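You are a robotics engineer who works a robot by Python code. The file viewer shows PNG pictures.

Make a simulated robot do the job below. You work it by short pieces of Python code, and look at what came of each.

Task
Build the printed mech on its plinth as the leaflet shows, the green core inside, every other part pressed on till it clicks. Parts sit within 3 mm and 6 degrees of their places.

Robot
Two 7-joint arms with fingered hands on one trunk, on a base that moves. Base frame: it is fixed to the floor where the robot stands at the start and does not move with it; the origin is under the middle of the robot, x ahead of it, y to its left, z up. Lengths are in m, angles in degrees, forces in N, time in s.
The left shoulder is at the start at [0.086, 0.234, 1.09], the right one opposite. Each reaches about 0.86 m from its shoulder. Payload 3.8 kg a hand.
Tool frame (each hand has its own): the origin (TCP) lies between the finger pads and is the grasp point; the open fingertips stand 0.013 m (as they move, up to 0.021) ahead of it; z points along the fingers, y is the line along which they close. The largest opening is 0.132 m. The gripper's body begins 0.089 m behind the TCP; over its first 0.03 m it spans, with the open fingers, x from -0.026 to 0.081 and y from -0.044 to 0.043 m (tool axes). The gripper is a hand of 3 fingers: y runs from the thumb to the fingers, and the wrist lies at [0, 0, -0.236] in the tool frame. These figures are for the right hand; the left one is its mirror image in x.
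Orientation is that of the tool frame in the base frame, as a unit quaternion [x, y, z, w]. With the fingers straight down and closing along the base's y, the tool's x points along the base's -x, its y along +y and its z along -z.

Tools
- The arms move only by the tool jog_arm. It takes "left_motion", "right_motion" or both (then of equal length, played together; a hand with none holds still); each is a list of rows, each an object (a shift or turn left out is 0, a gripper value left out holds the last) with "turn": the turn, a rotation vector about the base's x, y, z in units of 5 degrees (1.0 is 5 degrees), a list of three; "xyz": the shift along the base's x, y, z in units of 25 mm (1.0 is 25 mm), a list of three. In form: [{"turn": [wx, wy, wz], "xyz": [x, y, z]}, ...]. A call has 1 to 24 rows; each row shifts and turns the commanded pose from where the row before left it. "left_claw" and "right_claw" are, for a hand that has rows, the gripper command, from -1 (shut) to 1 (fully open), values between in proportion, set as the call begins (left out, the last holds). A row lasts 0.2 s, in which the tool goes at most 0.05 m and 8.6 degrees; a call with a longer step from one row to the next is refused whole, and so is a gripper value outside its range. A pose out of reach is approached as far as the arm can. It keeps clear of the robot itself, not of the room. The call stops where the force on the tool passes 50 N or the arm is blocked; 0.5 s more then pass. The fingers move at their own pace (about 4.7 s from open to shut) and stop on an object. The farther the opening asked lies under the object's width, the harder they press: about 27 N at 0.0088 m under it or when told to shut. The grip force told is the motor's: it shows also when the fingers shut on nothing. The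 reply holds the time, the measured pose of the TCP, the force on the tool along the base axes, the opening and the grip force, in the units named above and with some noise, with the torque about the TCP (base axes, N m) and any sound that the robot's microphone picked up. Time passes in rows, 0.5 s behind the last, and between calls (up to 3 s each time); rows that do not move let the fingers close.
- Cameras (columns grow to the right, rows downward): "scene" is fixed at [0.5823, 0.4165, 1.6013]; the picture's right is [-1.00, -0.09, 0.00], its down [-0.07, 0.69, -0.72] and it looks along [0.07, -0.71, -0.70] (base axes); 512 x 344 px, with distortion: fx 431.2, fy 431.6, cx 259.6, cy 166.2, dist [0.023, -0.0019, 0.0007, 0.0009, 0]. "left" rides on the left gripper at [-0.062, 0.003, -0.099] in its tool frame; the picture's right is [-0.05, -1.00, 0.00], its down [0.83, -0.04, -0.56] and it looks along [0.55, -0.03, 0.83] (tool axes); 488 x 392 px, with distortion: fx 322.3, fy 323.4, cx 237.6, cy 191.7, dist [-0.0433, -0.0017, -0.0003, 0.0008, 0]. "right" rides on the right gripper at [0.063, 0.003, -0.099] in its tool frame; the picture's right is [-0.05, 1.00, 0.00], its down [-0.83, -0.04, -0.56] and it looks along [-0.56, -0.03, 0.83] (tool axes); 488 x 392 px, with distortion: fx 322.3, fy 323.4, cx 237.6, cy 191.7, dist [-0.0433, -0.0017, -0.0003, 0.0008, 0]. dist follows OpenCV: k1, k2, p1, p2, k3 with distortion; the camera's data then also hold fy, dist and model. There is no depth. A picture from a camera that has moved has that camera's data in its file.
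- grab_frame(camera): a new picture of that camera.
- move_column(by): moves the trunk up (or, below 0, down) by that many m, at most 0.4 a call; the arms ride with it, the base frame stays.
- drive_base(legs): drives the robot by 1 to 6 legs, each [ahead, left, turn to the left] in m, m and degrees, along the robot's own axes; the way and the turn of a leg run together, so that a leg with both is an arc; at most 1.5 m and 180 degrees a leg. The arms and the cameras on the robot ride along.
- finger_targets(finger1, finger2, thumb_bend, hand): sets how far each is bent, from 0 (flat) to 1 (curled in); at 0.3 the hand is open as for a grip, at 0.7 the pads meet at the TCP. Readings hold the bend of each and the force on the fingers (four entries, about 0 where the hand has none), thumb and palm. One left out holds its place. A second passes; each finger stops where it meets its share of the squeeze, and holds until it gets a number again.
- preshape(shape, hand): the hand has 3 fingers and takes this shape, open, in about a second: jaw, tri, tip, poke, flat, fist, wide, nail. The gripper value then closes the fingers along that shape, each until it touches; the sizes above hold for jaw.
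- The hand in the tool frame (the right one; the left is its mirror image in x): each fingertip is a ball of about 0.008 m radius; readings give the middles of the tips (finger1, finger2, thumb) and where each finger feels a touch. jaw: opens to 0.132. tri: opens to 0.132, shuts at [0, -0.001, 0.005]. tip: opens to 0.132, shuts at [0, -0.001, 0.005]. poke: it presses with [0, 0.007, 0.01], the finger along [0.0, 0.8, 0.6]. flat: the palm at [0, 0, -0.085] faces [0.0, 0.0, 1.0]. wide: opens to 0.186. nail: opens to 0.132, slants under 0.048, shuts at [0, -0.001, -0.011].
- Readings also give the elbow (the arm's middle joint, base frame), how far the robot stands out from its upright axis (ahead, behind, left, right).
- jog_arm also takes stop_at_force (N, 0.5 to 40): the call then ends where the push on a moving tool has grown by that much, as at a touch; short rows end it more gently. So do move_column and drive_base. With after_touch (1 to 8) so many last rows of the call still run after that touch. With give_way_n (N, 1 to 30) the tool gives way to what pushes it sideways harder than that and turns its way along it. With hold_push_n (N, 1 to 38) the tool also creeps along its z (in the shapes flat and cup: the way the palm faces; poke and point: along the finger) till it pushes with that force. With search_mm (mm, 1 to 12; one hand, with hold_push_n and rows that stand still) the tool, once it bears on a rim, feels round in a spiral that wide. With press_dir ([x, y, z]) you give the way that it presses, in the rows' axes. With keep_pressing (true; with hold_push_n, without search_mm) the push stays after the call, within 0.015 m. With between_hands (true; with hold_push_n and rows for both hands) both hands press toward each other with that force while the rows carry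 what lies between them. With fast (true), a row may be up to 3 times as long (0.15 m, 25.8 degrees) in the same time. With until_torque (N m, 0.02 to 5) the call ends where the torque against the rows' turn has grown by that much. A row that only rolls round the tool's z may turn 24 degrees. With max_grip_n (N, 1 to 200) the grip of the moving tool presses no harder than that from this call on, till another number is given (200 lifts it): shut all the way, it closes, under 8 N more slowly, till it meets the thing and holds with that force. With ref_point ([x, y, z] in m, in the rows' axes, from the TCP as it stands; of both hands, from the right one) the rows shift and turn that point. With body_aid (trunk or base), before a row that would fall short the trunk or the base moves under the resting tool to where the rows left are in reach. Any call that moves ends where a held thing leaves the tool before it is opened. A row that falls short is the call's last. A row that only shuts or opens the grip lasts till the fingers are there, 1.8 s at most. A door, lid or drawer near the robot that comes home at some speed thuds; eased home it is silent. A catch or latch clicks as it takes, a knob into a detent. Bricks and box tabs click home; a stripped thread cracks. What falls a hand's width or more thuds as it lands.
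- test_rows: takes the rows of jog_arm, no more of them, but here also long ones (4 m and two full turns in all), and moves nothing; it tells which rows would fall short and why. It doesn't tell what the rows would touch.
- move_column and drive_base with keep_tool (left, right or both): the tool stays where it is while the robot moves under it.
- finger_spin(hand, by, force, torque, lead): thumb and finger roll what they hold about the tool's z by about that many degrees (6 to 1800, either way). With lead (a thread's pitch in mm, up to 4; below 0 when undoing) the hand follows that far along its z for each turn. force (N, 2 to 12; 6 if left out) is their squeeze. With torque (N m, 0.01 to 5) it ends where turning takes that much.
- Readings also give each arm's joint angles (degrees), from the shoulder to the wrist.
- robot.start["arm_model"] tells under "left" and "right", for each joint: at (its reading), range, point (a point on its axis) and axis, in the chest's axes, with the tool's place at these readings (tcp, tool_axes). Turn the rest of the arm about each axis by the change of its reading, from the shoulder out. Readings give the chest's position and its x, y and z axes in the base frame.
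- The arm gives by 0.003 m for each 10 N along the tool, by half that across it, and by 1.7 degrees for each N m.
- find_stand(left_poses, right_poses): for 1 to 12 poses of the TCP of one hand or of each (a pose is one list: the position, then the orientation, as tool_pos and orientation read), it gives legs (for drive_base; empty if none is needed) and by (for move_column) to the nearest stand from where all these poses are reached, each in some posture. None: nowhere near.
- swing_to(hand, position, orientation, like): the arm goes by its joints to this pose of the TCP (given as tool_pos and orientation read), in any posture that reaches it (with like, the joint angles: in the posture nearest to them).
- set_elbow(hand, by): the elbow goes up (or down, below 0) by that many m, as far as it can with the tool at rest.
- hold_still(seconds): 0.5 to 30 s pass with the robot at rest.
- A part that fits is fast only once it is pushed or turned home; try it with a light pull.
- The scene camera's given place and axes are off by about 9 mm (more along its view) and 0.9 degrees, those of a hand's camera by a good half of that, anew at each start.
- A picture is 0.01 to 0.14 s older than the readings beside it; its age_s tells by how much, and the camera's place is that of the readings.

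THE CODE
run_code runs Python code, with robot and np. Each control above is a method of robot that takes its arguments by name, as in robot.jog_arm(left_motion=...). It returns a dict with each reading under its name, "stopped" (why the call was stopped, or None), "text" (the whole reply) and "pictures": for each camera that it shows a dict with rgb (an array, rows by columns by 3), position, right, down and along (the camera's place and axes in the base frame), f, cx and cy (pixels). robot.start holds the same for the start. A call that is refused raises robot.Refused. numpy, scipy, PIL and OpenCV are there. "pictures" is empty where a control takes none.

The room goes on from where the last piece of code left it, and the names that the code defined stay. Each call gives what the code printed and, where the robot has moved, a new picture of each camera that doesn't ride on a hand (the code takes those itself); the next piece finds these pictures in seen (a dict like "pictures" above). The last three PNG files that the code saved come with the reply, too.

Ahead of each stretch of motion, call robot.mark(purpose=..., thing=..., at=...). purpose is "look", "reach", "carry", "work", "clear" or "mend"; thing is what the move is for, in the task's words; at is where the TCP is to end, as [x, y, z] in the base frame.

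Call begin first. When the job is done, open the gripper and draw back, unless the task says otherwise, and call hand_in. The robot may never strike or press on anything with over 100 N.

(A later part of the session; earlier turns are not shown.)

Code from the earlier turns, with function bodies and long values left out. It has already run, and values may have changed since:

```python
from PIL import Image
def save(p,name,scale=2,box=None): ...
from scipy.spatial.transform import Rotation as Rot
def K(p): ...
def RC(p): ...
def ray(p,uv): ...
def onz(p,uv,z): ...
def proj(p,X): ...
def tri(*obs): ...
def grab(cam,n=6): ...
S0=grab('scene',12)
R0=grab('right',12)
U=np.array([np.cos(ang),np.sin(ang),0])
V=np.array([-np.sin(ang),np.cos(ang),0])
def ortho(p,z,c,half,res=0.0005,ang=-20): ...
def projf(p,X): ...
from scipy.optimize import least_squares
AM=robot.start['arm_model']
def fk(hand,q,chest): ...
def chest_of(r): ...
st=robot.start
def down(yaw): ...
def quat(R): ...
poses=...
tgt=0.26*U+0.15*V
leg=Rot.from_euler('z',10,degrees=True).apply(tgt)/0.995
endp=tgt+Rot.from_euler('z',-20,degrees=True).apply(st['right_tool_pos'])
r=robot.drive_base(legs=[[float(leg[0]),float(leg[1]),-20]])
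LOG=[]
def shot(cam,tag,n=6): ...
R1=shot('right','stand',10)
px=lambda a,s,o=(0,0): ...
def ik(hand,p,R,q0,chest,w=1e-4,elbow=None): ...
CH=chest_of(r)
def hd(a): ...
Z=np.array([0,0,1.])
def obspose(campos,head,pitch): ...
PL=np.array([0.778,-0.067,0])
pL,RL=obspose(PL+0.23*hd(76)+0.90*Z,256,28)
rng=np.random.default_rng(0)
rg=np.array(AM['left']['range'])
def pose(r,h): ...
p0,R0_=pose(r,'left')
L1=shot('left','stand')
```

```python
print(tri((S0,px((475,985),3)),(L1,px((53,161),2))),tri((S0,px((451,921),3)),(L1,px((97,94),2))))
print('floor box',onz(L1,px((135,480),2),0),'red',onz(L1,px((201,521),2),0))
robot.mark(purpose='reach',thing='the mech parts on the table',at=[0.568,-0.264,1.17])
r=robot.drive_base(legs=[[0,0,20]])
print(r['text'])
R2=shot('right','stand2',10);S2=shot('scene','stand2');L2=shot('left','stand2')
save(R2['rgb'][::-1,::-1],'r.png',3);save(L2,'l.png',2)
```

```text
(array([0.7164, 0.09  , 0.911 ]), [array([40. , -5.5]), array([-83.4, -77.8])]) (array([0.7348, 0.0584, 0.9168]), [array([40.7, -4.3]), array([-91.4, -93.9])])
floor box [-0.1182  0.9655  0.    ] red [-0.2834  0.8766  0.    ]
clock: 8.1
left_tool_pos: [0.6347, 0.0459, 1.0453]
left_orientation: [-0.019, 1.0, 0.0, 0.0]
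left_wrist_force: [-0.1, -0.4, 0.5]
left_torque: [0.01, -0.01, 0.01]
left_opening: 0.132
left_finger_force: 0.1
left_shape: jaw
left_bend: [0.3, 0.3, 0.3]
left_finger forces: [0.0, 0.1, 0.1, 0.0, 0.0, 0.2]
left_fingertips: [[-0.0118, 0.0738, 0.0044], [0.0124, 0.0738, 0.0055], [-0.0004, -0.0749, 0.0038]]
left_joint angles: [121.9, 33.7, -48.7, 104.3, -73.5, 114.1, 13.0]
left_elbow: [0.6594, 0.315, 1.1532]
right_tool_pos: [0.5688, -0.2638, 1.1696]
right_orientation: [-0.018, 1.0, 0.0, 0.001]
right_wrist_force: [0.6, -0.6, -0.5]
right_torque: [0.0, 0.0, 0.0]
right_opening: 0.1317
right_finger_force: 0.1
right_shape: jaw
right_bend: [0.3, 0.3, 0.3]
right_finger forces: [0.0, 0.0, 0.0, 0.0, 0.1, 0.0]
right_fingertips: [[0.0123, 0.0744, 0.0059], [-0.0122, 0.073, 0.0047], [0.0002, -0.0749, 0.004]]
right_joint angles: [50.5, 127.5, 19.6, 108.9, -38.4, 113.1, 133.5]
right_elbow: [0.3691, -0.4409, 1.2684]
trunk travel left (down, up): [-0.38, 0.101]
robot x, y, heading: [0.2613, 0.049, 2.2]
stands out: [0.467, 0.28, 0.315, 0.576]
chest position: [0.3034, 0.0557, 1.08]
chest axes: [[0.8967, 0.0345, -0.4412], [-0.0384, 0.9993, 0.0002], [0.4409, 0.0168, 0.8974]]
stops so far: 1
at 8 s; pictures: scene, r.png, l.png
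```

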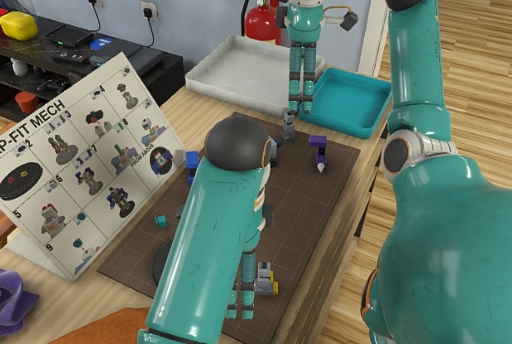

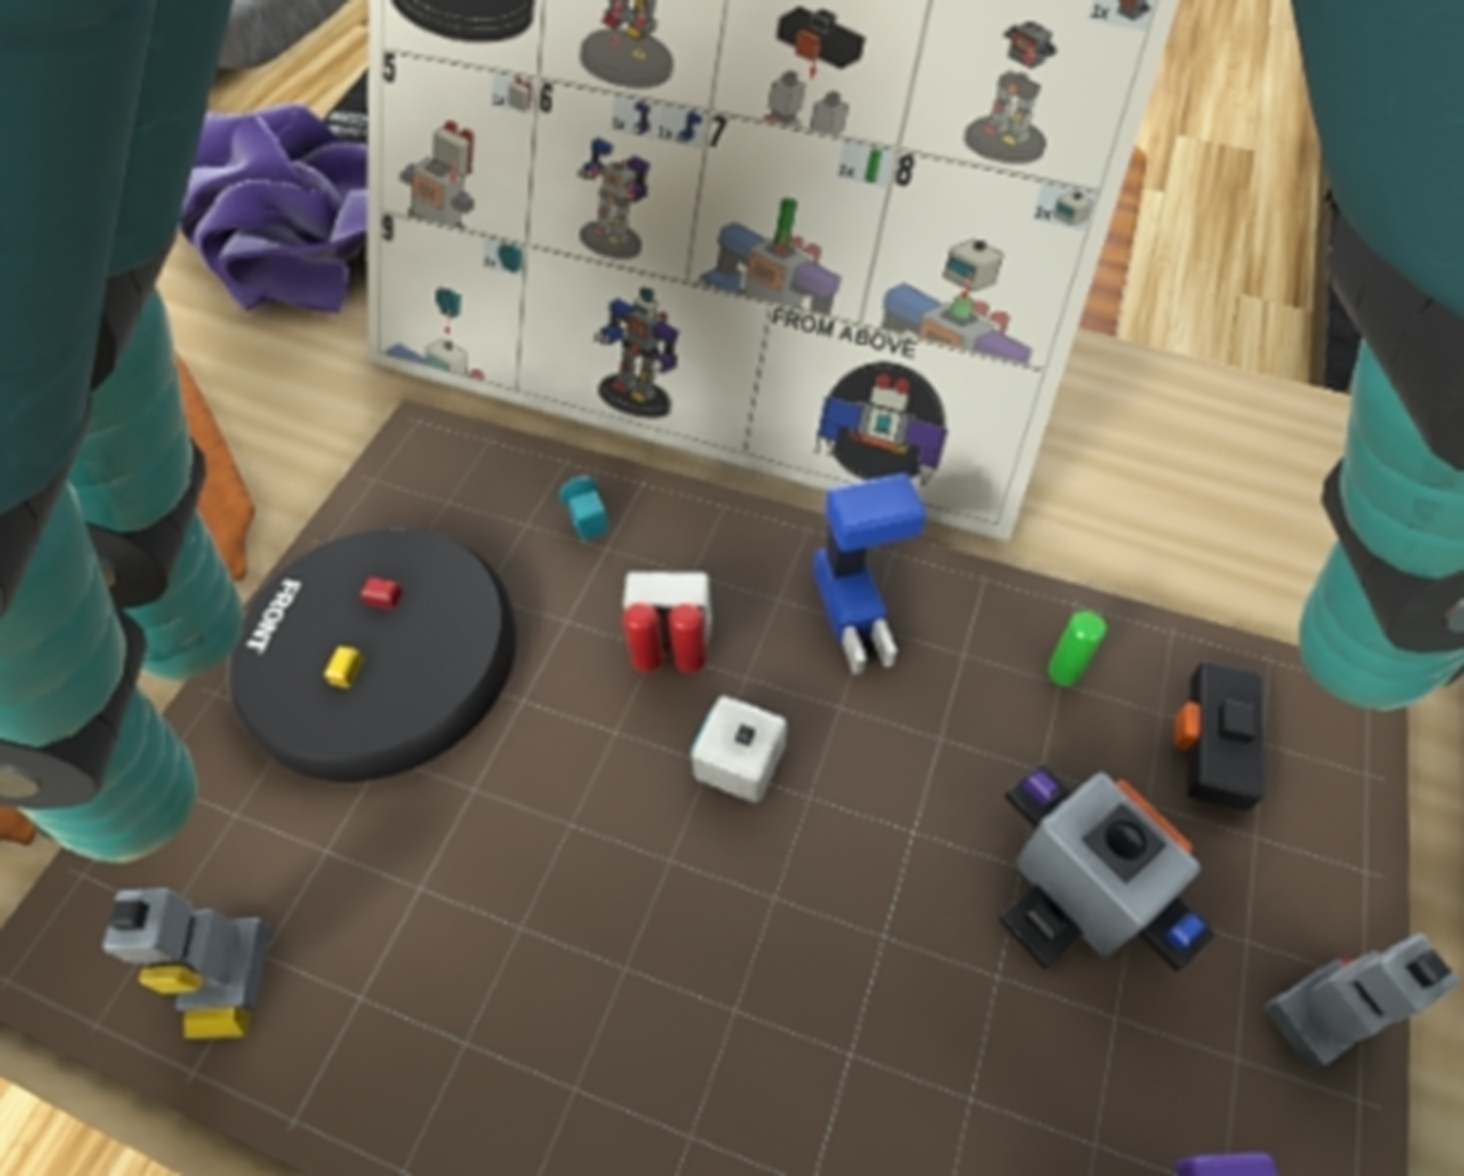

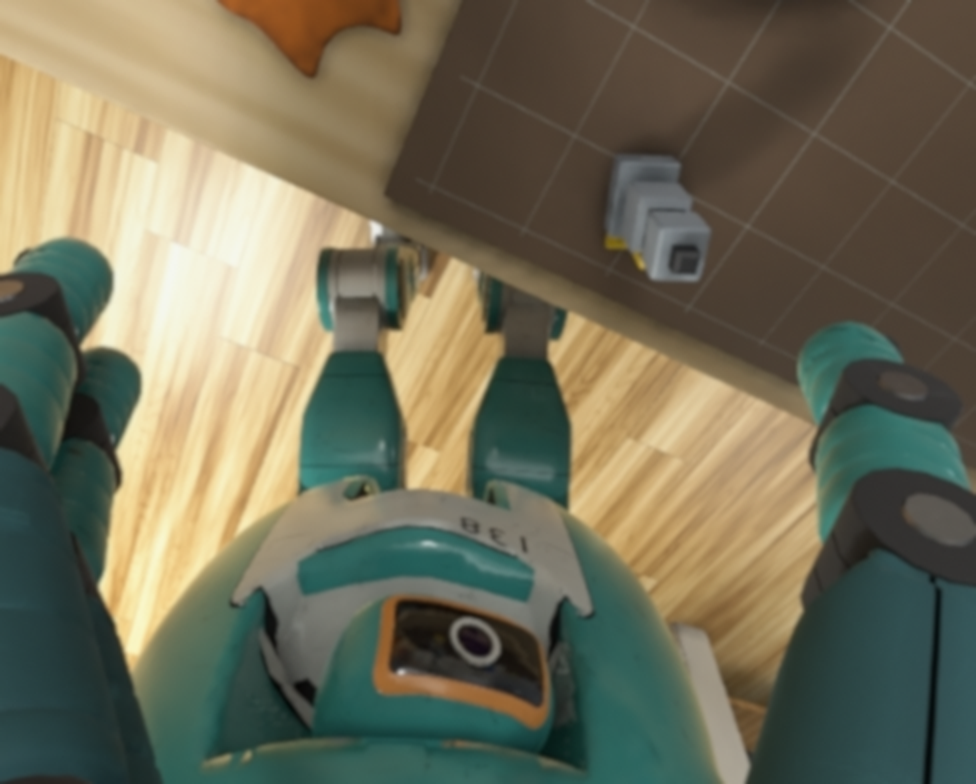

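```python
print(tri((L2,px((401,32),2)),(L1,px((97,94),2))),tri((L2,px((312,76),2)),(L1,px((53,161),2))))
from scipy.ndimage import map_coordinates, gaussian_filter
def T_of(p):
    T=np.eye(4);u,s,vt=np.linalg.svd(RC(p));T[:3,:3]=u@vt;T[:3,3]=p['position'];return T
def withT(p,T):
    q=dict(p);q['position']=T[:3,3].copy();q['right'],q['down'],q['along']=T[:3,0].copy(),T[:3,1].copy(),T[:3,2].copy();return q
def se3(x):
    T=np.eye(4);T[:3,:3]=Rot.from_rotvec(x[3:6]).as_matrix();T[:3,3]=x[:3];return T
def Tz(x,y,z,yaw): return se3([x,y,z,0,0,np.radians(yaw)])
def ap(T,X): return np.asarray(X,float)@T[:3,:3].T+T[:3,3]
inv=np.linalg.inv
TM=Tz(0.6804,-0.2609,0.823,-20.3)
GP=[];GD=[]
for a in np.arange(-0.175,0.176,0.05):
    for b in np.arange(-0.275,0.27,0.05):
        for f in (0.016,0.034): GP.append([a,b+f,0]);GD.append([0,1,0])
for b in np.arange(-0.275,0.276,0.05):
    for a in np.arange(-0.175,0.17,0.05):
        for f in (0.016,0.034): GP.append([a+f,b,0]);GD.append([1,0,0])
GP=np.array(GP);GD=np.array(GD,float)
def gridobs(p,TM,rad):
    g=p['rgb'].mean(2);H,W=g.shape;out=[]
    ts=np.arange(-rad-3,rad+3.01,0.25)
    for i,(P,D) in enumerate(zip(GP,GD)):
        uv=projf(p,ap(TM,P+np.linspace(-0.009,0.009,13)[:,None]*D))
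        if uv.min()<rad+4 or uv[:,0].max()>W-rad-5 or uv[:,1].max()>H-rad-5: continue
        t=uv[-1]-uv[0];t/=np.linalg.norm(t);n=np.array([-t[1],t[0]])
        Q=uv[:,None,:]+ts[None,:,None]*n
        cols=np.stack([map_coordinates(p['rgb'][...,c],[Q[...,1],Q[...,0]],order=1) for c in range(3)],-1)
        gr=cols.mean(2);m=np.median(cols.reshape(-1,3),0)
        if not(m[0]>m[2]*1.1 and m[0]<m[2]*1.9 and 40<m[0]<160): continue
        if gr.min()<0.8*np.median(gr) or gr.max()>2.0*np.median(gr): continue
        pr=gaussian_filter(gr.mean(0),2);resp=pr[10:-10]-0.5*(pr[:-20]+pr[20:]);k=resp.argmax()
        if k==0 or k==len(resp)-1 or resp[k]<2: continue
        d=0.5*(resp[k-1]-resp[k+1])/(resp[k-1]-2*resp[k]+resp[k+1])
        out.append((i,*(uv[6]+n*(ts[10+k]+0.25*d)),*n))
    return np.array(out)
def gridres(p,TM,ob,s=1):
    return ((projf(p,ap(TM,s*GP[ob[:,0].astype(int)]))-ob[:,1:3])*ob[:,3:5]).sum(1)
def gridpose(p,TM,rads=(9,5,2.5)):
    T=T_of(p)
    for rad in rads:
        ob=gridobs(withT(p,T),TM,rad)
        s=least_squares(lambda x:np.r_[gridres(withT(p,T@se3(x)),TM,ob),x*10],np.zeros(6),loss='soft_l1',f_scale=0.3)
        T=T@se3(s.x)
    return T,ob,np.median(abs(s.fun))
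for nm,p in dict(S0=S0,R0=R0,R1=R1,R2=R2,L1=L1,L2=L2).items():
    T,ob,e=gridpose(p,TM);p['ob']=ob;p['Tm']=inv(TM)@T
    D=inv(T_of(p))@T
    print(nm,len(ob),round(e,3),(D[:3,3]*1000).round(1),np.degrees(Rot.from_matrix(D[:3,:3]).as_rotvec()).round(2),((T[:3,3]-p['position'])*1000).round(1))
```

```text
(array([0.6709, 0.0803, 0.8343]), [array([-0.1,  0.8]), array([-0.2, -0.7])]) (array([0.6501, 0.1196, 0.8321]), [array([-0. ,  0.4]), array([-0.1, -0.3])])
S0 190 0.042 [ 0.9 -6.  24. ] [-0.4  -0.15 -0.27] [  1.1 -21.4 -12.4]
R0 192 0.116 [-4.3  1.5 24.6] [-0.04  0.58 -0.14] [ 14.8  -5.1 -19.6]
R1 163 0.136 [-0.6  4.1 24.4] [-0.01  0.54 -0.22] [ 15.7  -6.7 -18. ]
R2 174 0.075 [-4.2  1.7 24.6] [-0.12  0.5  -0.19] [ 15.   -4.4 -19.6]
L1 27 0.065 [ 2.4 -5.9 10.6] [-0.04  0.26 -0.02] [ -1.5  -2.1 -12.1]
L2 52 0.028 [  5.3 -11.9   7.2] [-0.22  0.09  0.01] [  6.4  -4.8 -12.5]
at 8 s; pictures: none, as the robot has not moved
```

```python
S0['cam']='scene';R0['cam']='right';R0['tag']='start';S0['tag']='start'
CAL=[S0,R0,R1,R2,L1,L2]
for p in (R0,R1,L1): p['sig']=(0.002,0.002)
HE={'scene':np.eye(4),'right':np.eye(4),'left':np.eye(4)}
def log6(T): return np.r_[T[:3,3],Rot.from_matrix(T[:3,:3]).as_rotvec()]
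def calib(verbose=True,free_scale=False):
    global TM
    idx={'scene':5,'right':11,'left':17}
    def res(x,raw=False):
        M=Tz(*x[:4]);e=[]
        for p in CAL:
            k=idx[p['cam']];Tm=p['Tm'].copy();Tm[:3,3]*=1+x[4]
            A=T_of(p)@se3(x[k:k+6]);B=M@Tm
            d=np.r_[B[:3,3]-A[:3,3],Rot.from_matrix(B[:3,:3]@A[:3,:3].T).as_rotvec()];sg=p.get('sig',(0.0005,0.0015))
            e.append(d if raw else d/np.repeat(sg,3))
        if raw: return e
        e+= [x[5:11]/np.repeat((0.007,0.01),3),x[11:17]/np.repeat((0.004,0.006),3),x[17:23]/np.repeat((0.004,0.006),3),[x[4]/(0.03 if free_scale else 1e-5)]]
        return np.concatenate(e)
    s=least_squares(res,np.r_[0.68,-0.26,0.835,-20.3,np.zeros(19)],x_scale=np.r_[1,1,1,50,np.ones(19)]*1e-3)
    x=s.x;TM=Tz(*x[:4]);sd=np.sqrt(np.diag(inv(s.jac.T@s.jac)))
    for c,k in idx.items(): HE[c]=se3(x[k:k+6])
    if verbose:
        print('mat',x[:5],sd[:5])
        for c,k in idx.items(): print(c,(x[k:k+3]*1e3).round(1),np.degrees(x[k+3:k+6]).round(2),(sd[k:k+3]*1e3).round(1))
        for p,d in zip(CAL,res(x,True)): print(' ',p['cam'],p['tag'],len(p['ob']),(d[:3]*1e3).round(1),np.degrees(d[3:]).round(2))
calib(free_scale=True);calib()
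def G(p): return withT(p,TM@p['Tm'])          # pose from grid
def C(p): return withT(p,T_of(p)@HE[p['cam']]) # pose from arm + calibration
fl=lambda a,s=3:np.array([487,391])-px(a,s)
for k,obs in {'redleg top':[(R1,fl((957,570))),(R2,fl((1433,967))),(S0,px((899,104),6,(140,95)))],
 'yel top':[(R2,fl((125,911))),(L2,px((685,261),2)),(L1,px((347,208),2))],
 'redpeg':[(R2,fl((378,587))),(S0,px((223,972),6,(140,95)))],
 'yelpeg':[(R2,fl((340,661))),(S0,px((343,1007),6,(140,95)))],
 'neck':[(R1,fl((728,565))),(R2,fl((1127,839)))],'core':[(R1,fl((677,423))),(R2,fl((1088,625)))]}.items():
    print(k,tri(*[(G(p),uv) for p,uv in obs]))
```

```text
mat [  0.6709  -0.259    0.837  -20.5011   0.0034] [0.0026 0.0027 0.0035 0.186  0.0053]
scene [  7.9 -14.3   8.7] [-0.4  -0.01 -0.13] [2.7 2.5 3.7]
right [-1.9  1.9  6. ] [-0.07  0.41 -0.01] [2.6 2.5 2.6]
left [ 1.8  3.6 -0.7] [-0.15  0.04  0.16] [2.3 2.7 2.5]
  scene start 190 [-0.  -0.1  0. ] [0.01 0.   0.  ]
  right start 192 [-1.3  0.2 -0.2] [0.08 0.03 0.  ]
  right stand 163 [ 1.1 -0.5  1.4] [0.02 0.06 0.04]
  right stand2 174 [ 0.1 -0.  -0.1] [-0.02 -0.05 -0.01]
  left stand 27 [-7.6  1.4  0.5] [-0.11 -0.08  0.07]
  left stand2 52 [0.4 0.1 0. ] [ 0.03  0.07 -0.05]
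mat [  0.6703  -0.2582   0.8385 -20.5012   0.    ] [0.0024 0.0023 0.0026 0.1862 0.    ]
scene [  8.3 -14.4  10.5] [-0.4  -0.01 -0.13] [2.6 2.5 2.5]
right [-1.   1.9  6. ] [-0.07  0.41 -0.01] [2.2 2.5 2.6]
left [ 1.9  4.3 -0.6] [-0.15  0.04  0.16] [2.3 2.4 2.5]
  scene start 190 [-0.  -0.1  0. ] [0.01 0.   0.  ]
  right start 192 [-0.4  0.4 -0.2] [0.08 0.03 0.  ]
  right stand 163 [ 1.1 -0.3  1.4] [0.02 0.06 0.04]
  right stand2 174 [ 0.  -0.  -0.1] [-0.02 -0.05 -0.01]
  left stand 27 [-7.5  1.7  0.5] [-0.11 -0.08  0.07]
  left stand2 52 [0.4 0.  0. ] [ 0.03  0.07 -0.05]
redleg top (array([ 0.5831, -0.4982,  0.9238]), [array([-0. , -0.3]), array([ 0.2, -0. ]), array([-0.1, -0.2])])
yel top (array([ 0.6067, -0.0377,  0.9254]), [array([ 2.3, -1.4]), array([-0.6,  4.1]), array([ 0.3, -7.6])])
redpeg (array([ 0.7874, -0.0759,  0.8666]), [array([ 0.1, -0.3]), array([-0.2, -0.1])])
yelpeg (array([ 0.7446, -0.0662,  0.8666]), [array([ 0.1, -0.2]), array([-0.1, -0.1])])
neck (array([ 0.6428, -0.4133,  0.893 ]), [array([ 0.1, -0.1]), array([-0.1,  0.1])])
core (array([ 0.7516, -0.4232,  0.8802]), [array([-0.,  0.]), array([ 0., -0.])])
at 8 s; pictures: none, as the robot has not moved
```

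```python
from PIL import ImageDraw
def orthoview(p,z,c,ang,half=0.03,res=0.000125,step=0.005,label=''):
    a=ortho(p,z,c,(half,half),res,ang);a=255*(a/255)**0.8
    im=Image.fromarray(a.astype(np.uint8));d=ImageDraw.Draw(im,'RGBA');n=im.width;m=half/res
    for k in range(-int(half/step),int(half/step)+1):
        t=m+k*step/res;col=(0,255,0,150) if k==0 else (255,255,0,70 if k%2==0 else 30)
        d.line([(t,0),(t,n)],fill=col);d.line([(0,t),(n,t)],fill=col)
        if k%2==0: d.text((t+1,0),str(round(-k*step*1000)),fill='white');d.text((0,t),str(round(-k*step*1000)),fill='white')
    d.text((20,n-12),f"{p.get('cam')} {p.get('tag')} z={z:.4f} {label}",fill='white');return im
def sheet(ims,name,cols=3):
    w=max(i.width for i in ims);h=max(i.height for i in ims);cols=min(cols,len(ims))
    s=Image.new('RGB',(w*cols,h*((len(ims)+cols-1)//cols)))
    for k,i in enumerate(ims): s.paste(i,(w*(k%cols),h*(k//cols)))
    s.save(name)
sheet([orthoview(G(p),z,(0.5831,-0.4982),-50) for z in (0.917,0.85) for p in (R0,R1,R2)],'o.png')
def mkrows(p0,R0,way,vmax=0.04,wmax=8.0,n=None,nmin=2):
    # way: list of (pos,R); smooth path, eased
    P=[np.array(p0)]+[np.array(w[0],float) for w in way];Rs=[R0]+[w[1] for w in way]
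    dv=[Rot.from_matrix(Rs[i+1]@Rs[i].T).as_rotvec() for i in range(len(way))]
    c=np.array([max(np.linalg.norm(P[i+1]-P[i])/vmax,np.degrees(np.linalg.norm(dv[i]))/wmax,1e-6) for i in range(len(way))]);cs=np.r_[0,np.cumsum(c)]
    if n is None: n=max(nmin,int(np.ceil(cs[-1]+1)))
    w=np.ones(n)
    if n>2: w[0]=w[-1]=0.5
    s=np.cumsum(w)/w.sum()*cs[-1];pp=[P[0]];RR=[R0]
    for t in s:
        i=min(np.searchsorted(cs,t,'left')-1,len(way)-1);f=(t-cs[i])/c[i]
        pp.append(P[i]+f*(P[i+1]-P[i]));RR.append(Rot.from_rotvec(f*dv[i]).as_matrix()@Rs[i])
    return [{'xyz':((pp[i+1]-pp[i])/0.025).tolist(),'turn':(np.degrees(Rot.from_matrix(RR[i+1]@RR[i].T).as_rotvec())/5).tolist()} for i in range(n)]
rowsL=mkrows(*pose(r,'left'),[([0.81,0.13,1.07],down(92))],n=12)
rowsR=mkrows(*pose(r,'right'),[([0.583,-0.498,1.0],down(130))],n=12)
print(robot.test_rows(left_motion=rowsL,right_motion=rowsR)['text'])
```

```text
every row is in reach
left fingertips at the last pose, as now bent (base frame): [[0.82, 0.204, 1.064], [0.796, 0.203, 1.064], [0.813, 0.055, 1.065]]
right fingertips at the last pose, as now bent (base frame): [[0.526, -0.449, 0.995], [0.544, -0.434, 0.995], [0.631, -0.555, 0.997]]
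at 8 s; pictures: scene, o.png
```

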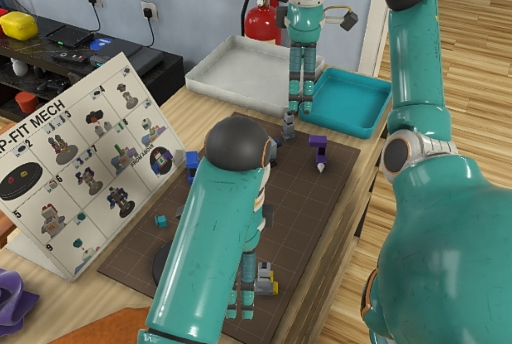

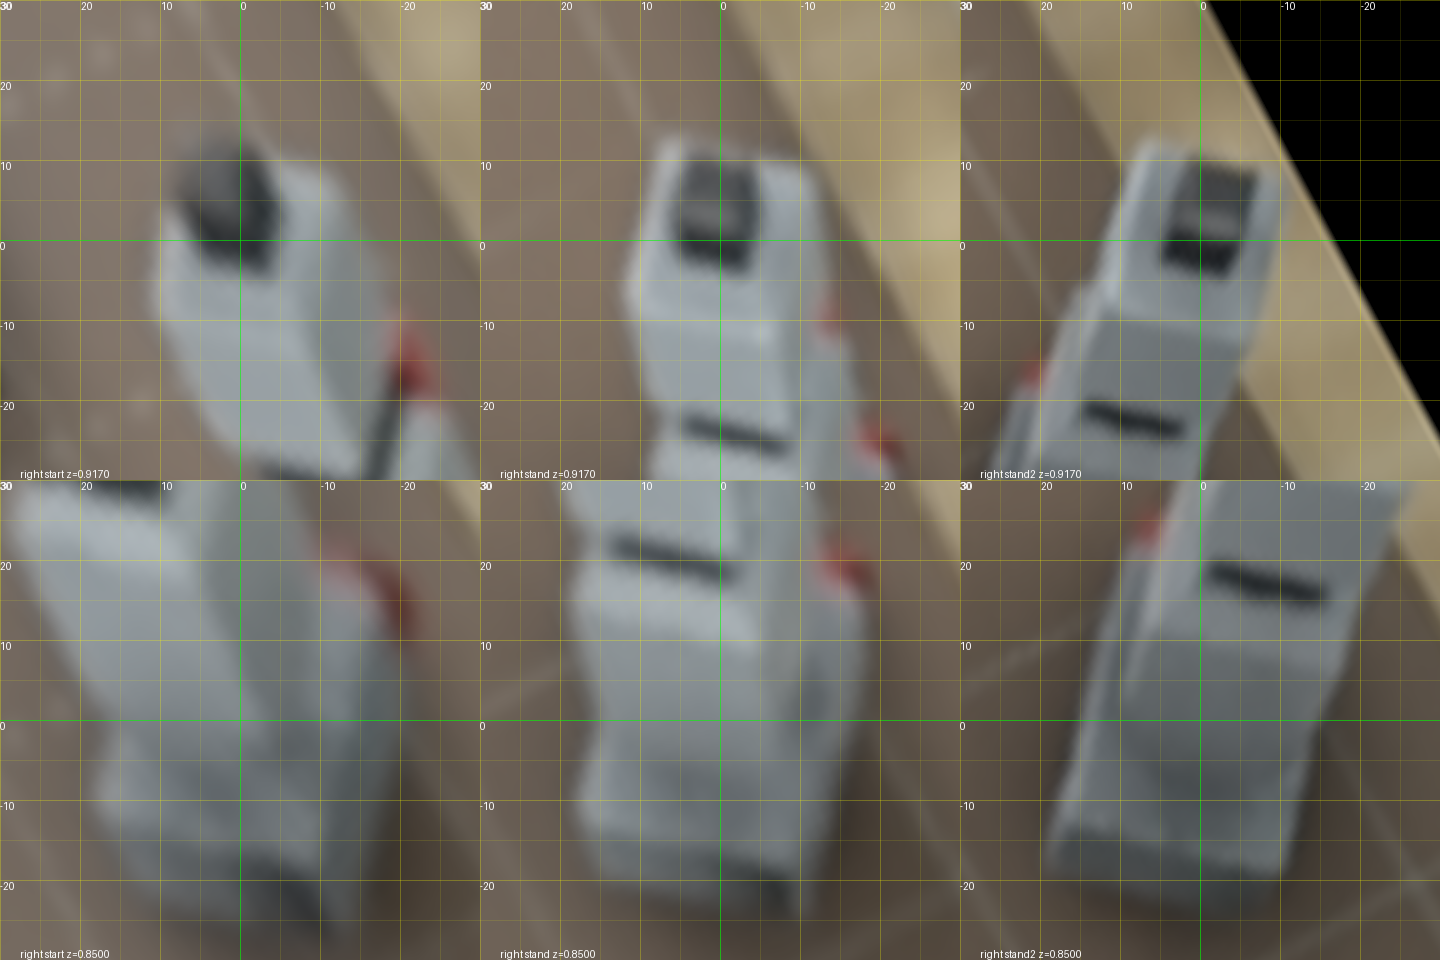

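```python
def claw(w): return float(np.clip(2*w/0.132-1,-1,1))
def brief(r,h='right'):
    p,R=pose(r,h)
    print(h,'t',r['clock'],'pos',p,'yaw',round(np.degrees(np.arctan2(R[1,1],R[0,1]))%360,2),'z',R[:,2],'F',r[h+'_wrist_force'],'T',r[h+'_torque'],'open',r[h+'_opening'],'grip',r[h+'_finger_force'],r[h+'_finger forces'],'q',r[h+'_joint angles'],'elbow',r[h+'_elbow'])
    known=set(robot.start.keys())
    for l in r['text'].split('\n'):
        if l.split(':')[0] not in known and not l.startswith('stops so far'): print('   >>',l)
rowsL=mkrows(*pose(r,'left'),[([0.81,0.13,1.07],down(92))],n=10)
rowsR=mkrows(*pose(r,'right'),[([0.583,-0.498,1.0],down(117))],n=10)
robot.mark(purpose='reach',thing='red leg',at=[0.583,-0.498,0.912])
r=robot.jog_arm(left_motion=rowsL,right_motion=rowsR,right_claw=claw(0.06))
brief(r);brief(r,'left');print(r['right_fingertips'],r['chest position'])
R3=shot('right','above red');L3=shot('left','side1')
save(R3['rgb'][::-1,::-1],'r.png',2);save(L3,'l.png',2)
```

```text
right t 10.6 pos [ 0.5829 -0.4981  1.001 ] yaw 117.29 z [-0.0019 -0.0005 -1.    ] F [0.3, -0.5, 0.1] T [-0.02, 0.03, 0.0] open 0.0589 grip 0.1 [0.0, 0.0, 0.0, 0.0, 0.0, 0.0] q [92.5, 136.9, -67.8, 106.4, -63.4, 90.3, 61.1] elbow [0.2858, -0.4642, 1.2224]
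   >> left joints allow a turn about the tool's z of: [140.0, -210.0]
   >> right joints allow a turn about the tool's z of: [120.0, -240.0]
left t 10.6 pos [0.8132 0.1294 1.0685] yaw 92.18 z [-0.002 -0.    -1.   ] F [0.7, -0.5, 0.4] T [-0.02, 0.02, 0.0] open 0.132 grip 0.0 [0.0, 0.0, 0.0, 0.0, 0.1, 0.0] q [135.2, 44.3, -76.8, 70.1, -70.3, 103.8, -31.7] elbow [0.6273, 0.3503, 1.2237]
   >> left joints allow a turn about the tool's z of: [140.0, -210.0]
   >> right joints allow a turn about the tool's z of: [120.0, -240.0]
[[0.0117, 0.0376, 0.0055], [-0.0118, 0.0384, 0.0055], [-0.0004, -0.0389, 0.0039]] [0.3029, 0.0547, 1.0812]
at 11 s; pictures: scene, r.png, l.png
```

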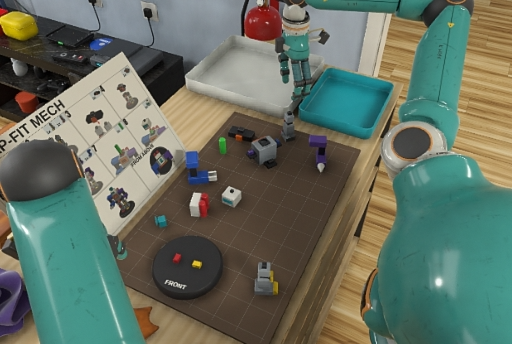

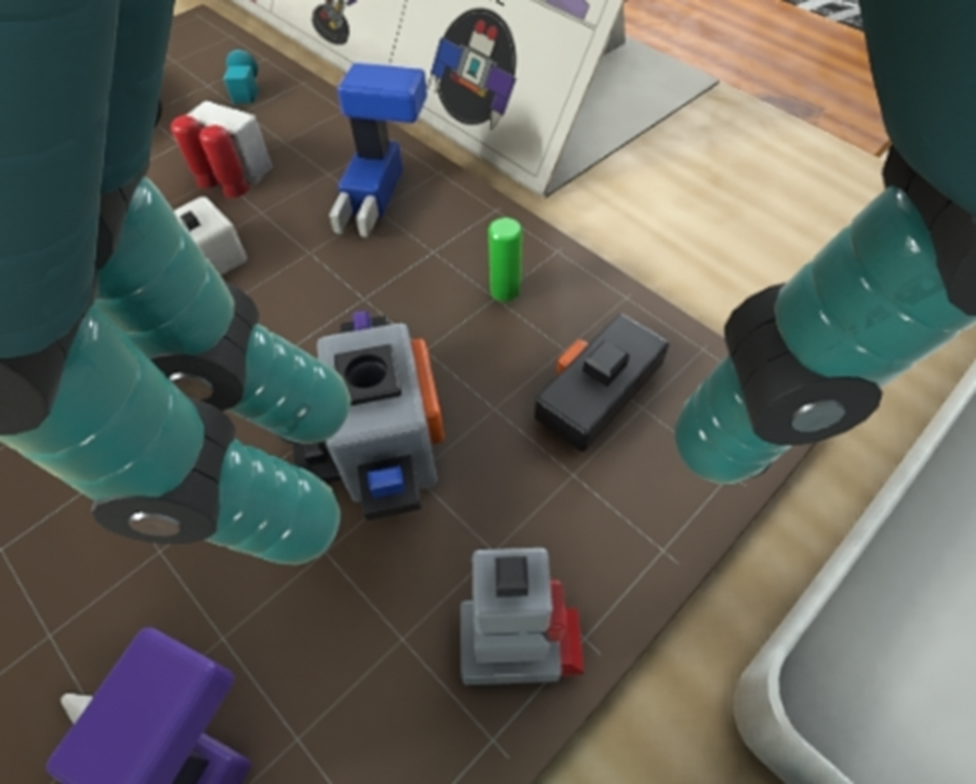

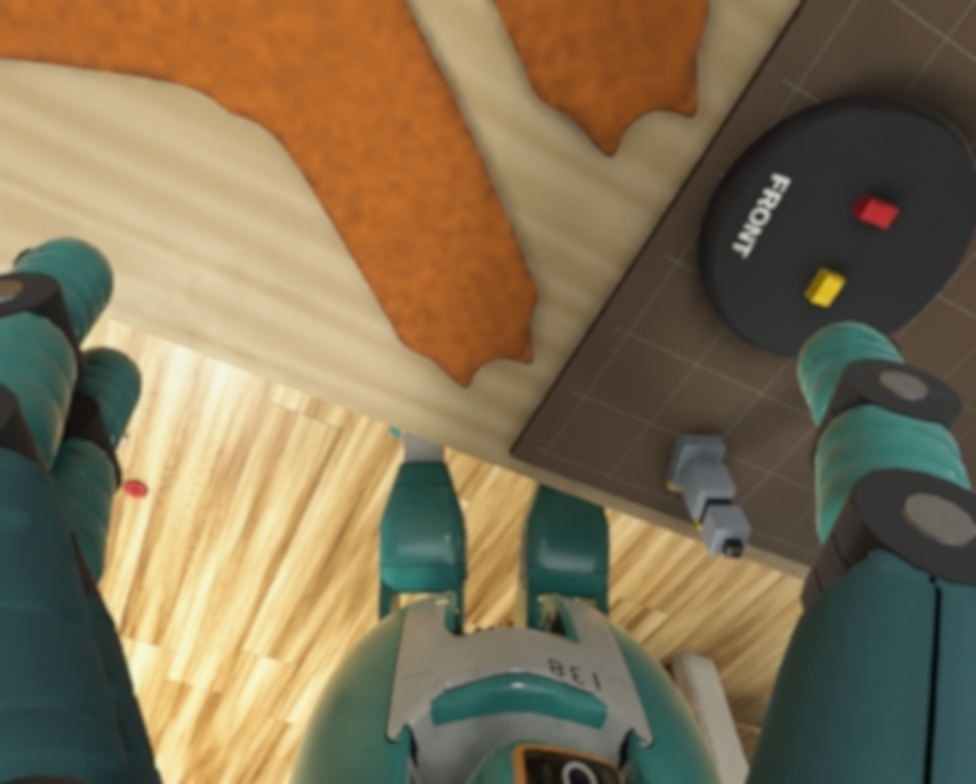

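```python
def addcal(p,rads=(5,2.5),minn=12):
    q=C(p);T,ob,e=gridpose2(q,rads)
    p['ob']=ob;p['Tm']=inv(TM)@T
    print(p['tag'],len(ob),round(e,3),((T[:3,3]-q['position'])*1e3).round(1),np.degrees(Rot.from_matrix(T[:3,:3]@T_of(q)[:3,:3].T).as_rotvec()).round(2))
    if len(ob)>=minn and not any(p is c for c in CAL): CAL.append(p)
def gridpose2(p,rads):
    T0=T_of(p);x=np.zeros(6)
    for rad in rads:
        ob=gridobs(withT(p,T0@se3(x)),TM,rad)
        if len(ob)<3: return T0,np.zeros((0,5)),9
        s=least_squares(lambda x:np.r_[gridres(withT(p,T0@se3(x)),TM,ob),x*np.repeat((40,30),3)],x,loss='soft_l1',f_scale=0.3,x_scale=1e-3);x=s.x
    return T0@se3(x),ob,np.median(abs(s.fun))
def calib(verbose=True,free_scale=False):
    global TM
    idx={'scene':5,'right':11,'left':17}
    for p in CAL:  # information matrix of the grid pose
        if p.get('W_for') is not p['ob']:
            T=TM@p['Tm'];f=lambda x:gridres(withT(p,T@se3(x)),TM,p['ob']);f0=f(np.zeros(6));ok=abs(f0)<0.6
            J=np.array([(f(np.eye(6)[i]*1e-6)-f0)/1e-6 for i in range(6)]).T[ok];Q,Rr=np.linalg.qr(J)
            p['W']=Rr/0.25;p['W0']=Q.T@f0[ok]/0.25;p['W_for']=p['ob']
    def res(x,raw=False):
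        M=Tz(*x[:4]);e=[]
        for p in CAL:
            k=idx[p['cam']];Tm=p['Tm'].copy();Tm[:3,3]*=1+x[4]
            A=T_of(p)@se3(x[k:k+6]);d=log6(inv(M@Tm)@A);sg=np.repeat(p.get('sig',(0.0004,0.0012)),3)
            y=p['W']@d+p['W0'];Sg=np.eye(6)+(p['W']*sg**2)@p['W'].T
            if raw:
                c=-(sg**2)*(p['W'].T@np.linalg.solve(Sg,y));p['Tbest']=A@se3(c);e.append(np.r_[A[:3,:3]@c[:3],A[:3,:3]@c[3:]])
            else: e.append(np.linalg.solve(np.linalg.cholesky(Sg),y))
        if raw: return e
        e+= [x[5:11]/np.repeat((0.007,0.01),3),x[11:17]/np.repeat((0.004,0.006),3),x[17:23]/np.repeat((0.004,0.006),3),[x[4]/(0.03 if free_scale else 1e-5)]]
        return np.concatenate(e)
    s=least_squares(res,np.r_[0.67,-0.26,0.835,-20.5,np.zeros(19)],x_scale=np.r_[1,1,1,50,np.ones(19)]*1e-3)
    x=s.x;TM=Tz(*x[:4]);sd=np.sqrt(np.diag(inv(s.jac.T@s.jac)))
    for c,k in idx.items(): HE[c]=se3(x[k:k+6])
    rr=res(x,True)
    print('mat',x[:5],sd[:5],'cost',round(s.cost,1))
    for c,k in idx.items(): print(c,(x[k:k+3]*1e3).round(1),np.degrees(x[k+3:k+6]).round(2),(sd[k:k+3]*1e3).round(1))
    if verbose:
        for p,d in zip(CAL,rr): print(' ',p['cam'],p['tag'],len(p['ob']),(d[:3]*1e3).round(1),np.degrees(d[3:]).round(2))
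def G(p): return withT(p,p['Tbest']) if 'Tbest' in p else C(p)
CAL=[S0,R0,R1,R2]
for p in (R3,L3,L1,L2): addcal(p,(8,4,2.5))
calib()
def zoom(p,X,half=50,scale=8,flip=None):
    c=projf(p,X)[0].round().astype(int);box=(c[0]-half,c[1]-half,c[0]+half,c[1]+half)
    im=Image.fromarray((255*(p['rgb'].clip(0,255)/255)**0.8).astype(np.uint8)).crop(box).resize((2*half*scale,)*2,Image.BICUBIC)
    return im,box
sheet([zoom(G(R3),[0.583,-0.498,0.885],45)[0].rotate(180),zoom(G(L2),[0.607,-0.038,0.885],45)[0]],'z.png')
```

```text
above red 75 0.06 [-1.2  0.7  1.4] [ 0.09  0.21 -0.02]
side1 35 0.052 [ 1.2  0.3 -0.1] [-0.06 -0.03  0.08]
stand 61 0.065 [ 0.6 -1.4  0.4] [-0.09 -0.01  0.02]
stand2 52 0.031 [0.4 0.1 0. ] [ 0.03  0.06 -0.04]
mat [  0.6725  -0.2552   0.8384 -20.4507   0.    ] [0.0012 0.0013 0.0026 0.125  0.    ] cost 15.4
scene [  6.4 -12.2   8.6] [-0.39 -0.04 -0.17] [2.  2.3 2.1]
right [1.9 4.2 6.9] [-0.02  0.47 -0.02] [1.5 1.8 2.3]
left [-1.2  1.7 -2. ] [-0.17  0.1   0.12] [1.3 1.9 2.3]
  scene start 190 [-0. -0.  0.] [0.01 0.   0.  ]
  right start 192 [-0.7  0.2 -0.8] [ 0.03 -0.02  0.01]
  right stand 163 [-0.   0.6  0.7] [-0.04  0.01  0.05]
  right stand2 174 [ 0.1 -0.1 -0.6] [-0.06 -0.06  0.01]
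  right above red 75 [-0.   0.1  0.6] [ 0.05  0.1  -0.02]
  left side1 35 [ 0.3  0.  -0. ] [-0.01 -0.04  0.05]
  left stand 61 [-0.7 -0.7  0.5] [-0.04  0.    0.  ]
  left stand2 52 [-0.3  0.   0.1] [ 0.02  0.05 -0.05]
at 11 s; pictures: z.png
```

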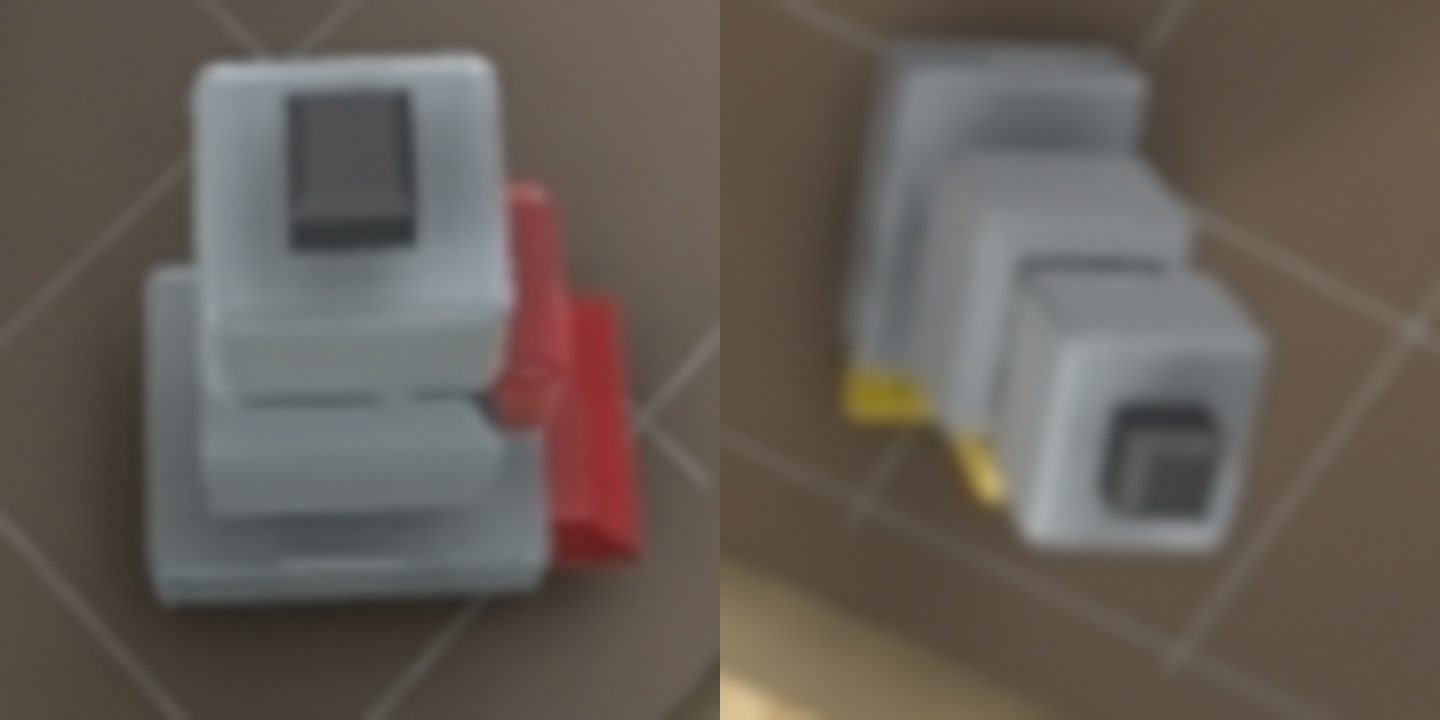

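```python
# nominal camera mount in the tool frame, from start readings
def Ttool(s,h):
    T=np.eye(4);T[:3,3],T[:3,:3]=pose(s,h);return T
MNT={}
for h,ps in dict(right=[R1,R2,R3],left=[L1,L2,L3]).items():
    Ms=[inv(Ttool(p['state'],h))@T_of(p) for p in ps]
    for M in Ms: print(h,M[:3,3],M[:3,2])
    M=np.eye(4);M[:3,3]=np.mean([m[:3,3] for m in Ms[:2]],0);M[:3,:3]=Rot.from_matrix([m[:3,:3] for m in Ms[:2]]).mean().as_matrix();MNT[h]=M
def toolT(p): return T_of(p)@inv(MNT[p['cam']])
def circle3(c,n,rad,k=48):
    n=np.array(n,float);n/=np.linalg.norm(n);a=np.cross(n,[0.3,0.5,0.8]);a/=np.linalg.norm(a);b=np.cross(n,a);t=np.linspace(0,2*np.pi,k)
    return np.array(c)+rad*(np.outer(np.cos(t),a)+np.outer(np.sin(t),b))
def overlay(p,X,lines,half=50,scale=8,rot=0):
    im,box=zoom(p,X,half,scale);d=ImageDraw.Draw(im,'RGBA')
    for l in lines:
        uv=(projf(p,l)-box[:2]+.5)*scale-.5;d.line([tuple(u) for u in uv],fill=(255,255,0,170))
    return im.rotate(rot)
ims=[]
for p in (R2,R3):
    q=withT(p,MNT['right']@HE['right'])
    for t in p['state']['right_fingertips']:
        ims.append(overlay(q,t,[circle3(t,np.array(t)-q['position'],0.008)],40,6,180))
sheet(ims,'z.png')
print(toolT(R3))
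```

```text
right [ 0.0642  0.0034 -0.0984] [-0.5549 -0.0307  0.8314]
right [ 0.0634  0.0045 -0.0995] [-0.554  -0.0278  0.832 ]
right [ 0.0622  0.0042 -0.0985] [-0.5553 -0.0318  0.831 ]
left [-0.0646  0.003  -0.0994] [ 0.5543 -0.0273  0.8319]
left [-0.0656  0.0025 -0.0995] [ 0.5535 -0.03    0.8323]
left [-0.0635  0.0024 -0.0987] [ 0.554  -0.0279  0.832 ]
[[-0.889  -0.4579  0.0002  0.5844]
 [-0.4579  0.889  -0.0023 -0.4973]
 [ 0.0009 -0.0021 -1.      1.0006]
 [ 0.      0.      0.      1.    ]]
at 11 s; pictures: z.png
```

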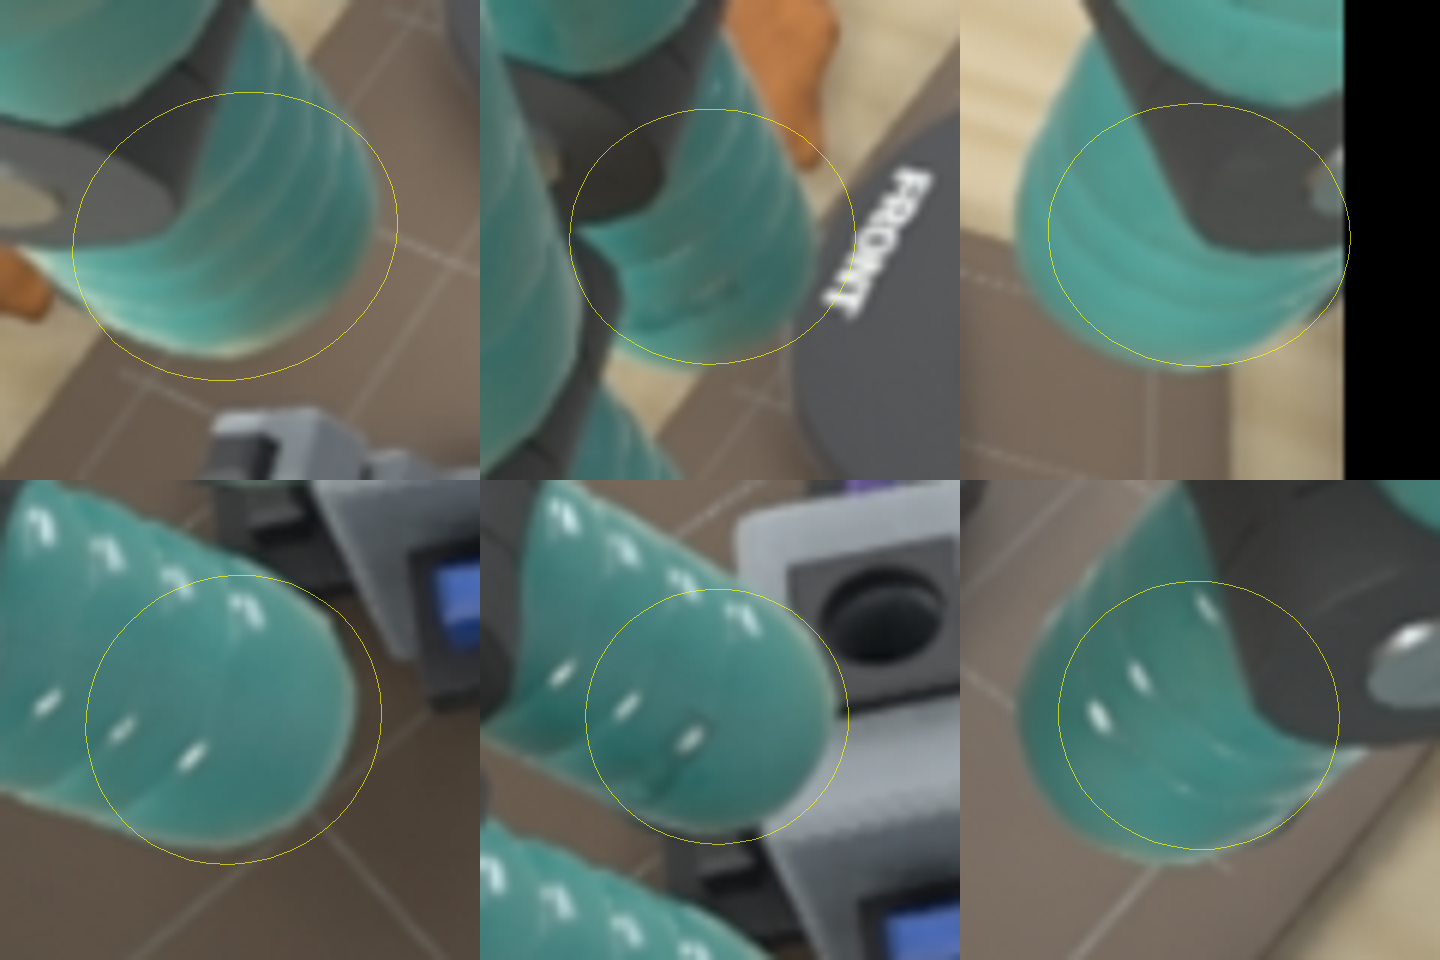

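```python
ps=[robot.grab_frame(camera='right')['pictures']['right'] for i in range(5)]
print(np.array([q['position'] for q in ps]),np.array([q['along'] for q in ps]))
def nominal(pos,ri,do,al):
    return T_of(dict(position=pos,right=ri,down=do,along=al))
Ms=[inv(Ttool(p['state'],'right'))@T_of(p) for p in (R1,R2,R3)]+[inv(Ttool(st,'right'))@T_of(R0)]
MNT['right'][:3,3]=np.mean([m[:3,3] for m in Ms],0);MNT['right'][:3,:3]=Rot.from_matrix([m[:3,:3] for m in Ms]).mean().as_matrix()
tipuv=projf(q,[0,0,0.005])[0]+[4.2,1.3];print(tipuv,MNT['right'])
def calib(verbose=True,free_scale=False,tipw=1/1.5):
    global TM
    idx={'scene':5,'right':11,'left':17}
    for p in CAL:
        if p.get('W_for') is not p['ob']:
            T=TM@p['Tm'];f=lambda x:gridres(withT(p,T@se3(x)),TM,p['ob']);f0=f(np.zeros(6));ok=abs(f0)<0.6
            J=np.array([(f(np.eye(6)[i]*1e-6)-f0)/1e-6 for i in range(6)]).T[ok];Q,Rr=np.linalg.qr(J)
            p['W']=Rr/0.25;p['W0']=Q.T@f0[ok]/0.25;p['W_for']=p['ob']
    def res(x,raw=False):
        M=Tz(*x[:4]);e=[]
        for p in CAL:
            k=idx[p['cam']];Tm=p['Tm'].copy();Tm[:3,3]*=1+x[4]
            A=T_of(p)@se3(x[k:k+6]);d=log6(inv(M@Tm)@A);sg=np.repeat(p.get('sig',(0.0005,0.0012)),3)
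            y=p['W']@d+p['W0'];Sg=np.eye(6)+(p['W']*sg**2)@p['W'].T
            if raw:
                c=-(sg**2)*(p['W'].T@np.linalg.solve(Sg,y));p['Tbest']=A@se3(c);e.append(np.r_[A[:3,:3]@c[:3],A[:3,:3]@c[3:]])
            else: e.append(np.linalg.solve(np.linalg.cholesky(Sg),y))
        if raw: return e
        e.append((projf(withT(R0,MNT['right']@se3(x[11:17])),[0,0,0.005])[0]-tipuv)*tipw)
        e+= [x[5:11]/np.repeat((0.007,0.01),3),x[11:17]/np.repeat((0.004,0.006),3),x[17:23]/np.repeat((0.004,0.006),3),[x[4]/(0.03 if free_scale else 1e-5)]]
        return np.concatenate(e)
    s=least_squares(res,np.r_[0.67,-0.26,0.835,-20.5,np.zeros(19)],x_scale=np.r_[1,1,1,50,np.ones(19)]*1e-3)
    x=s.x;TM=Tz(*x[:4]);sd=np.sqrt(np.diag(inv(s.jac.T@s.jac)))
    for c,k in idx.items(): HE[c]=se3(x[k:k+6])
    rr=res(x,True)
    print('mat',x[:5],sd[:5],'cost',round(s.cost,1))
    for c,k in idx.items(): print(c,(x[k:k+3]*1e3).round(1),np.degrees(x[k+3:k+6]).round(2),(sd[k:k+3]*1e3).round(1))
    if verbose:
        for p,d in zip(CAL,rr): print(' ',p['cam'],p['tag'],len(p['ob']),(d[:3]*1e3).round(1),np.degrees(d[3:]).round(2))
calib()
X,e=tri((G(R1),fl((957,570))),(G(R2),fl((1433,967))),(G(S0),px((899,104),6,(140,95))));print(X,e,X[2]-TM[2,3])
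sheet([orthoview(G(p),z,X,-63,half=0.02,res=0.02/240) for z in (X[2]-0.007,X[2]) for p in (R1,R2,R3)],'o.png')
```

```text
[[ 0.5259 -0.5228  1.0996]
 [ 0.5259 -0.5228  1.0996]
 [ 0.5259 -0.5228  1.0996]
 [ 0.5259 -0.5228  1.0996]
 [ 0.5259 -0.5228  1.0996]] [[ 0.5064  0.226  -0.8321]
 [ 0.5064  0.226  -0.8321]
 [ 0.5064  0.226  -0.8321]
 [ 0.5064  0.226  -0.8321]
 [ 0.5064  0.226  -0.8321]]
[232.2717 168.2123] [[-0.0534 -0.8299 -0.5553  0.0631]
 [ 0.9986 -0.0439 -0.0305  0.0042]
 [ 0.0009 -0.5562  0.8311 -0.0989]
 [ 0.      0.      0.      1.    ]]
mat [  0.6721  -0.2566   0.8374 -20.4126   0.    ] [0.0011 0.0006 0.0019 0.1151 0.    ] cost 14.9
scene [  7.3 -12.4  10.3] [-0.39 -0.06 -0.2 ] [2.  1.8 1.5]
right [0.4 3.1 7.4] [-0.02  0.49 -0.05] [0.5 0.6 2.1]
left [ 0.2  1.7 -0.8] [-0.17  0.12  0.09] [0.9 1.9 1.4]
  scene start 190 [-0.  -0.1  0. ] [0.01 0.   0.  ]
  right start 192 [-0.4  0.  -0.8] [ 0.03 -0.02  0.01]
  right stand 163 [0.7 0.2 0.7] [-0.04  0.01  0.05]
  right stand2 174 [ 0.3 -0.1 -0.7] [-0.06 -0.07  0.01]
  right above red 75 [-0.2  0.2  0.6] [ 0.05  0.11 -0.01]
  left side1 35 [ 0.4  0.  -0.1] [-0.   -0.03  0.04]
  left stand 61 [-0.2 -1.   0.5] [-0.05 -0.    0.01]
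  left stand2 52 [-0.4  0.   0. ] [ 0.01  0.04 -0.04]
[ 0.5854 -0.4969  0.9226] [array([-0. , -0.3]), array([ 0.2, -0.1]), array([-0.1, -0.1])] 0.0852417294651221
at 11 s; pictures: o.png
```

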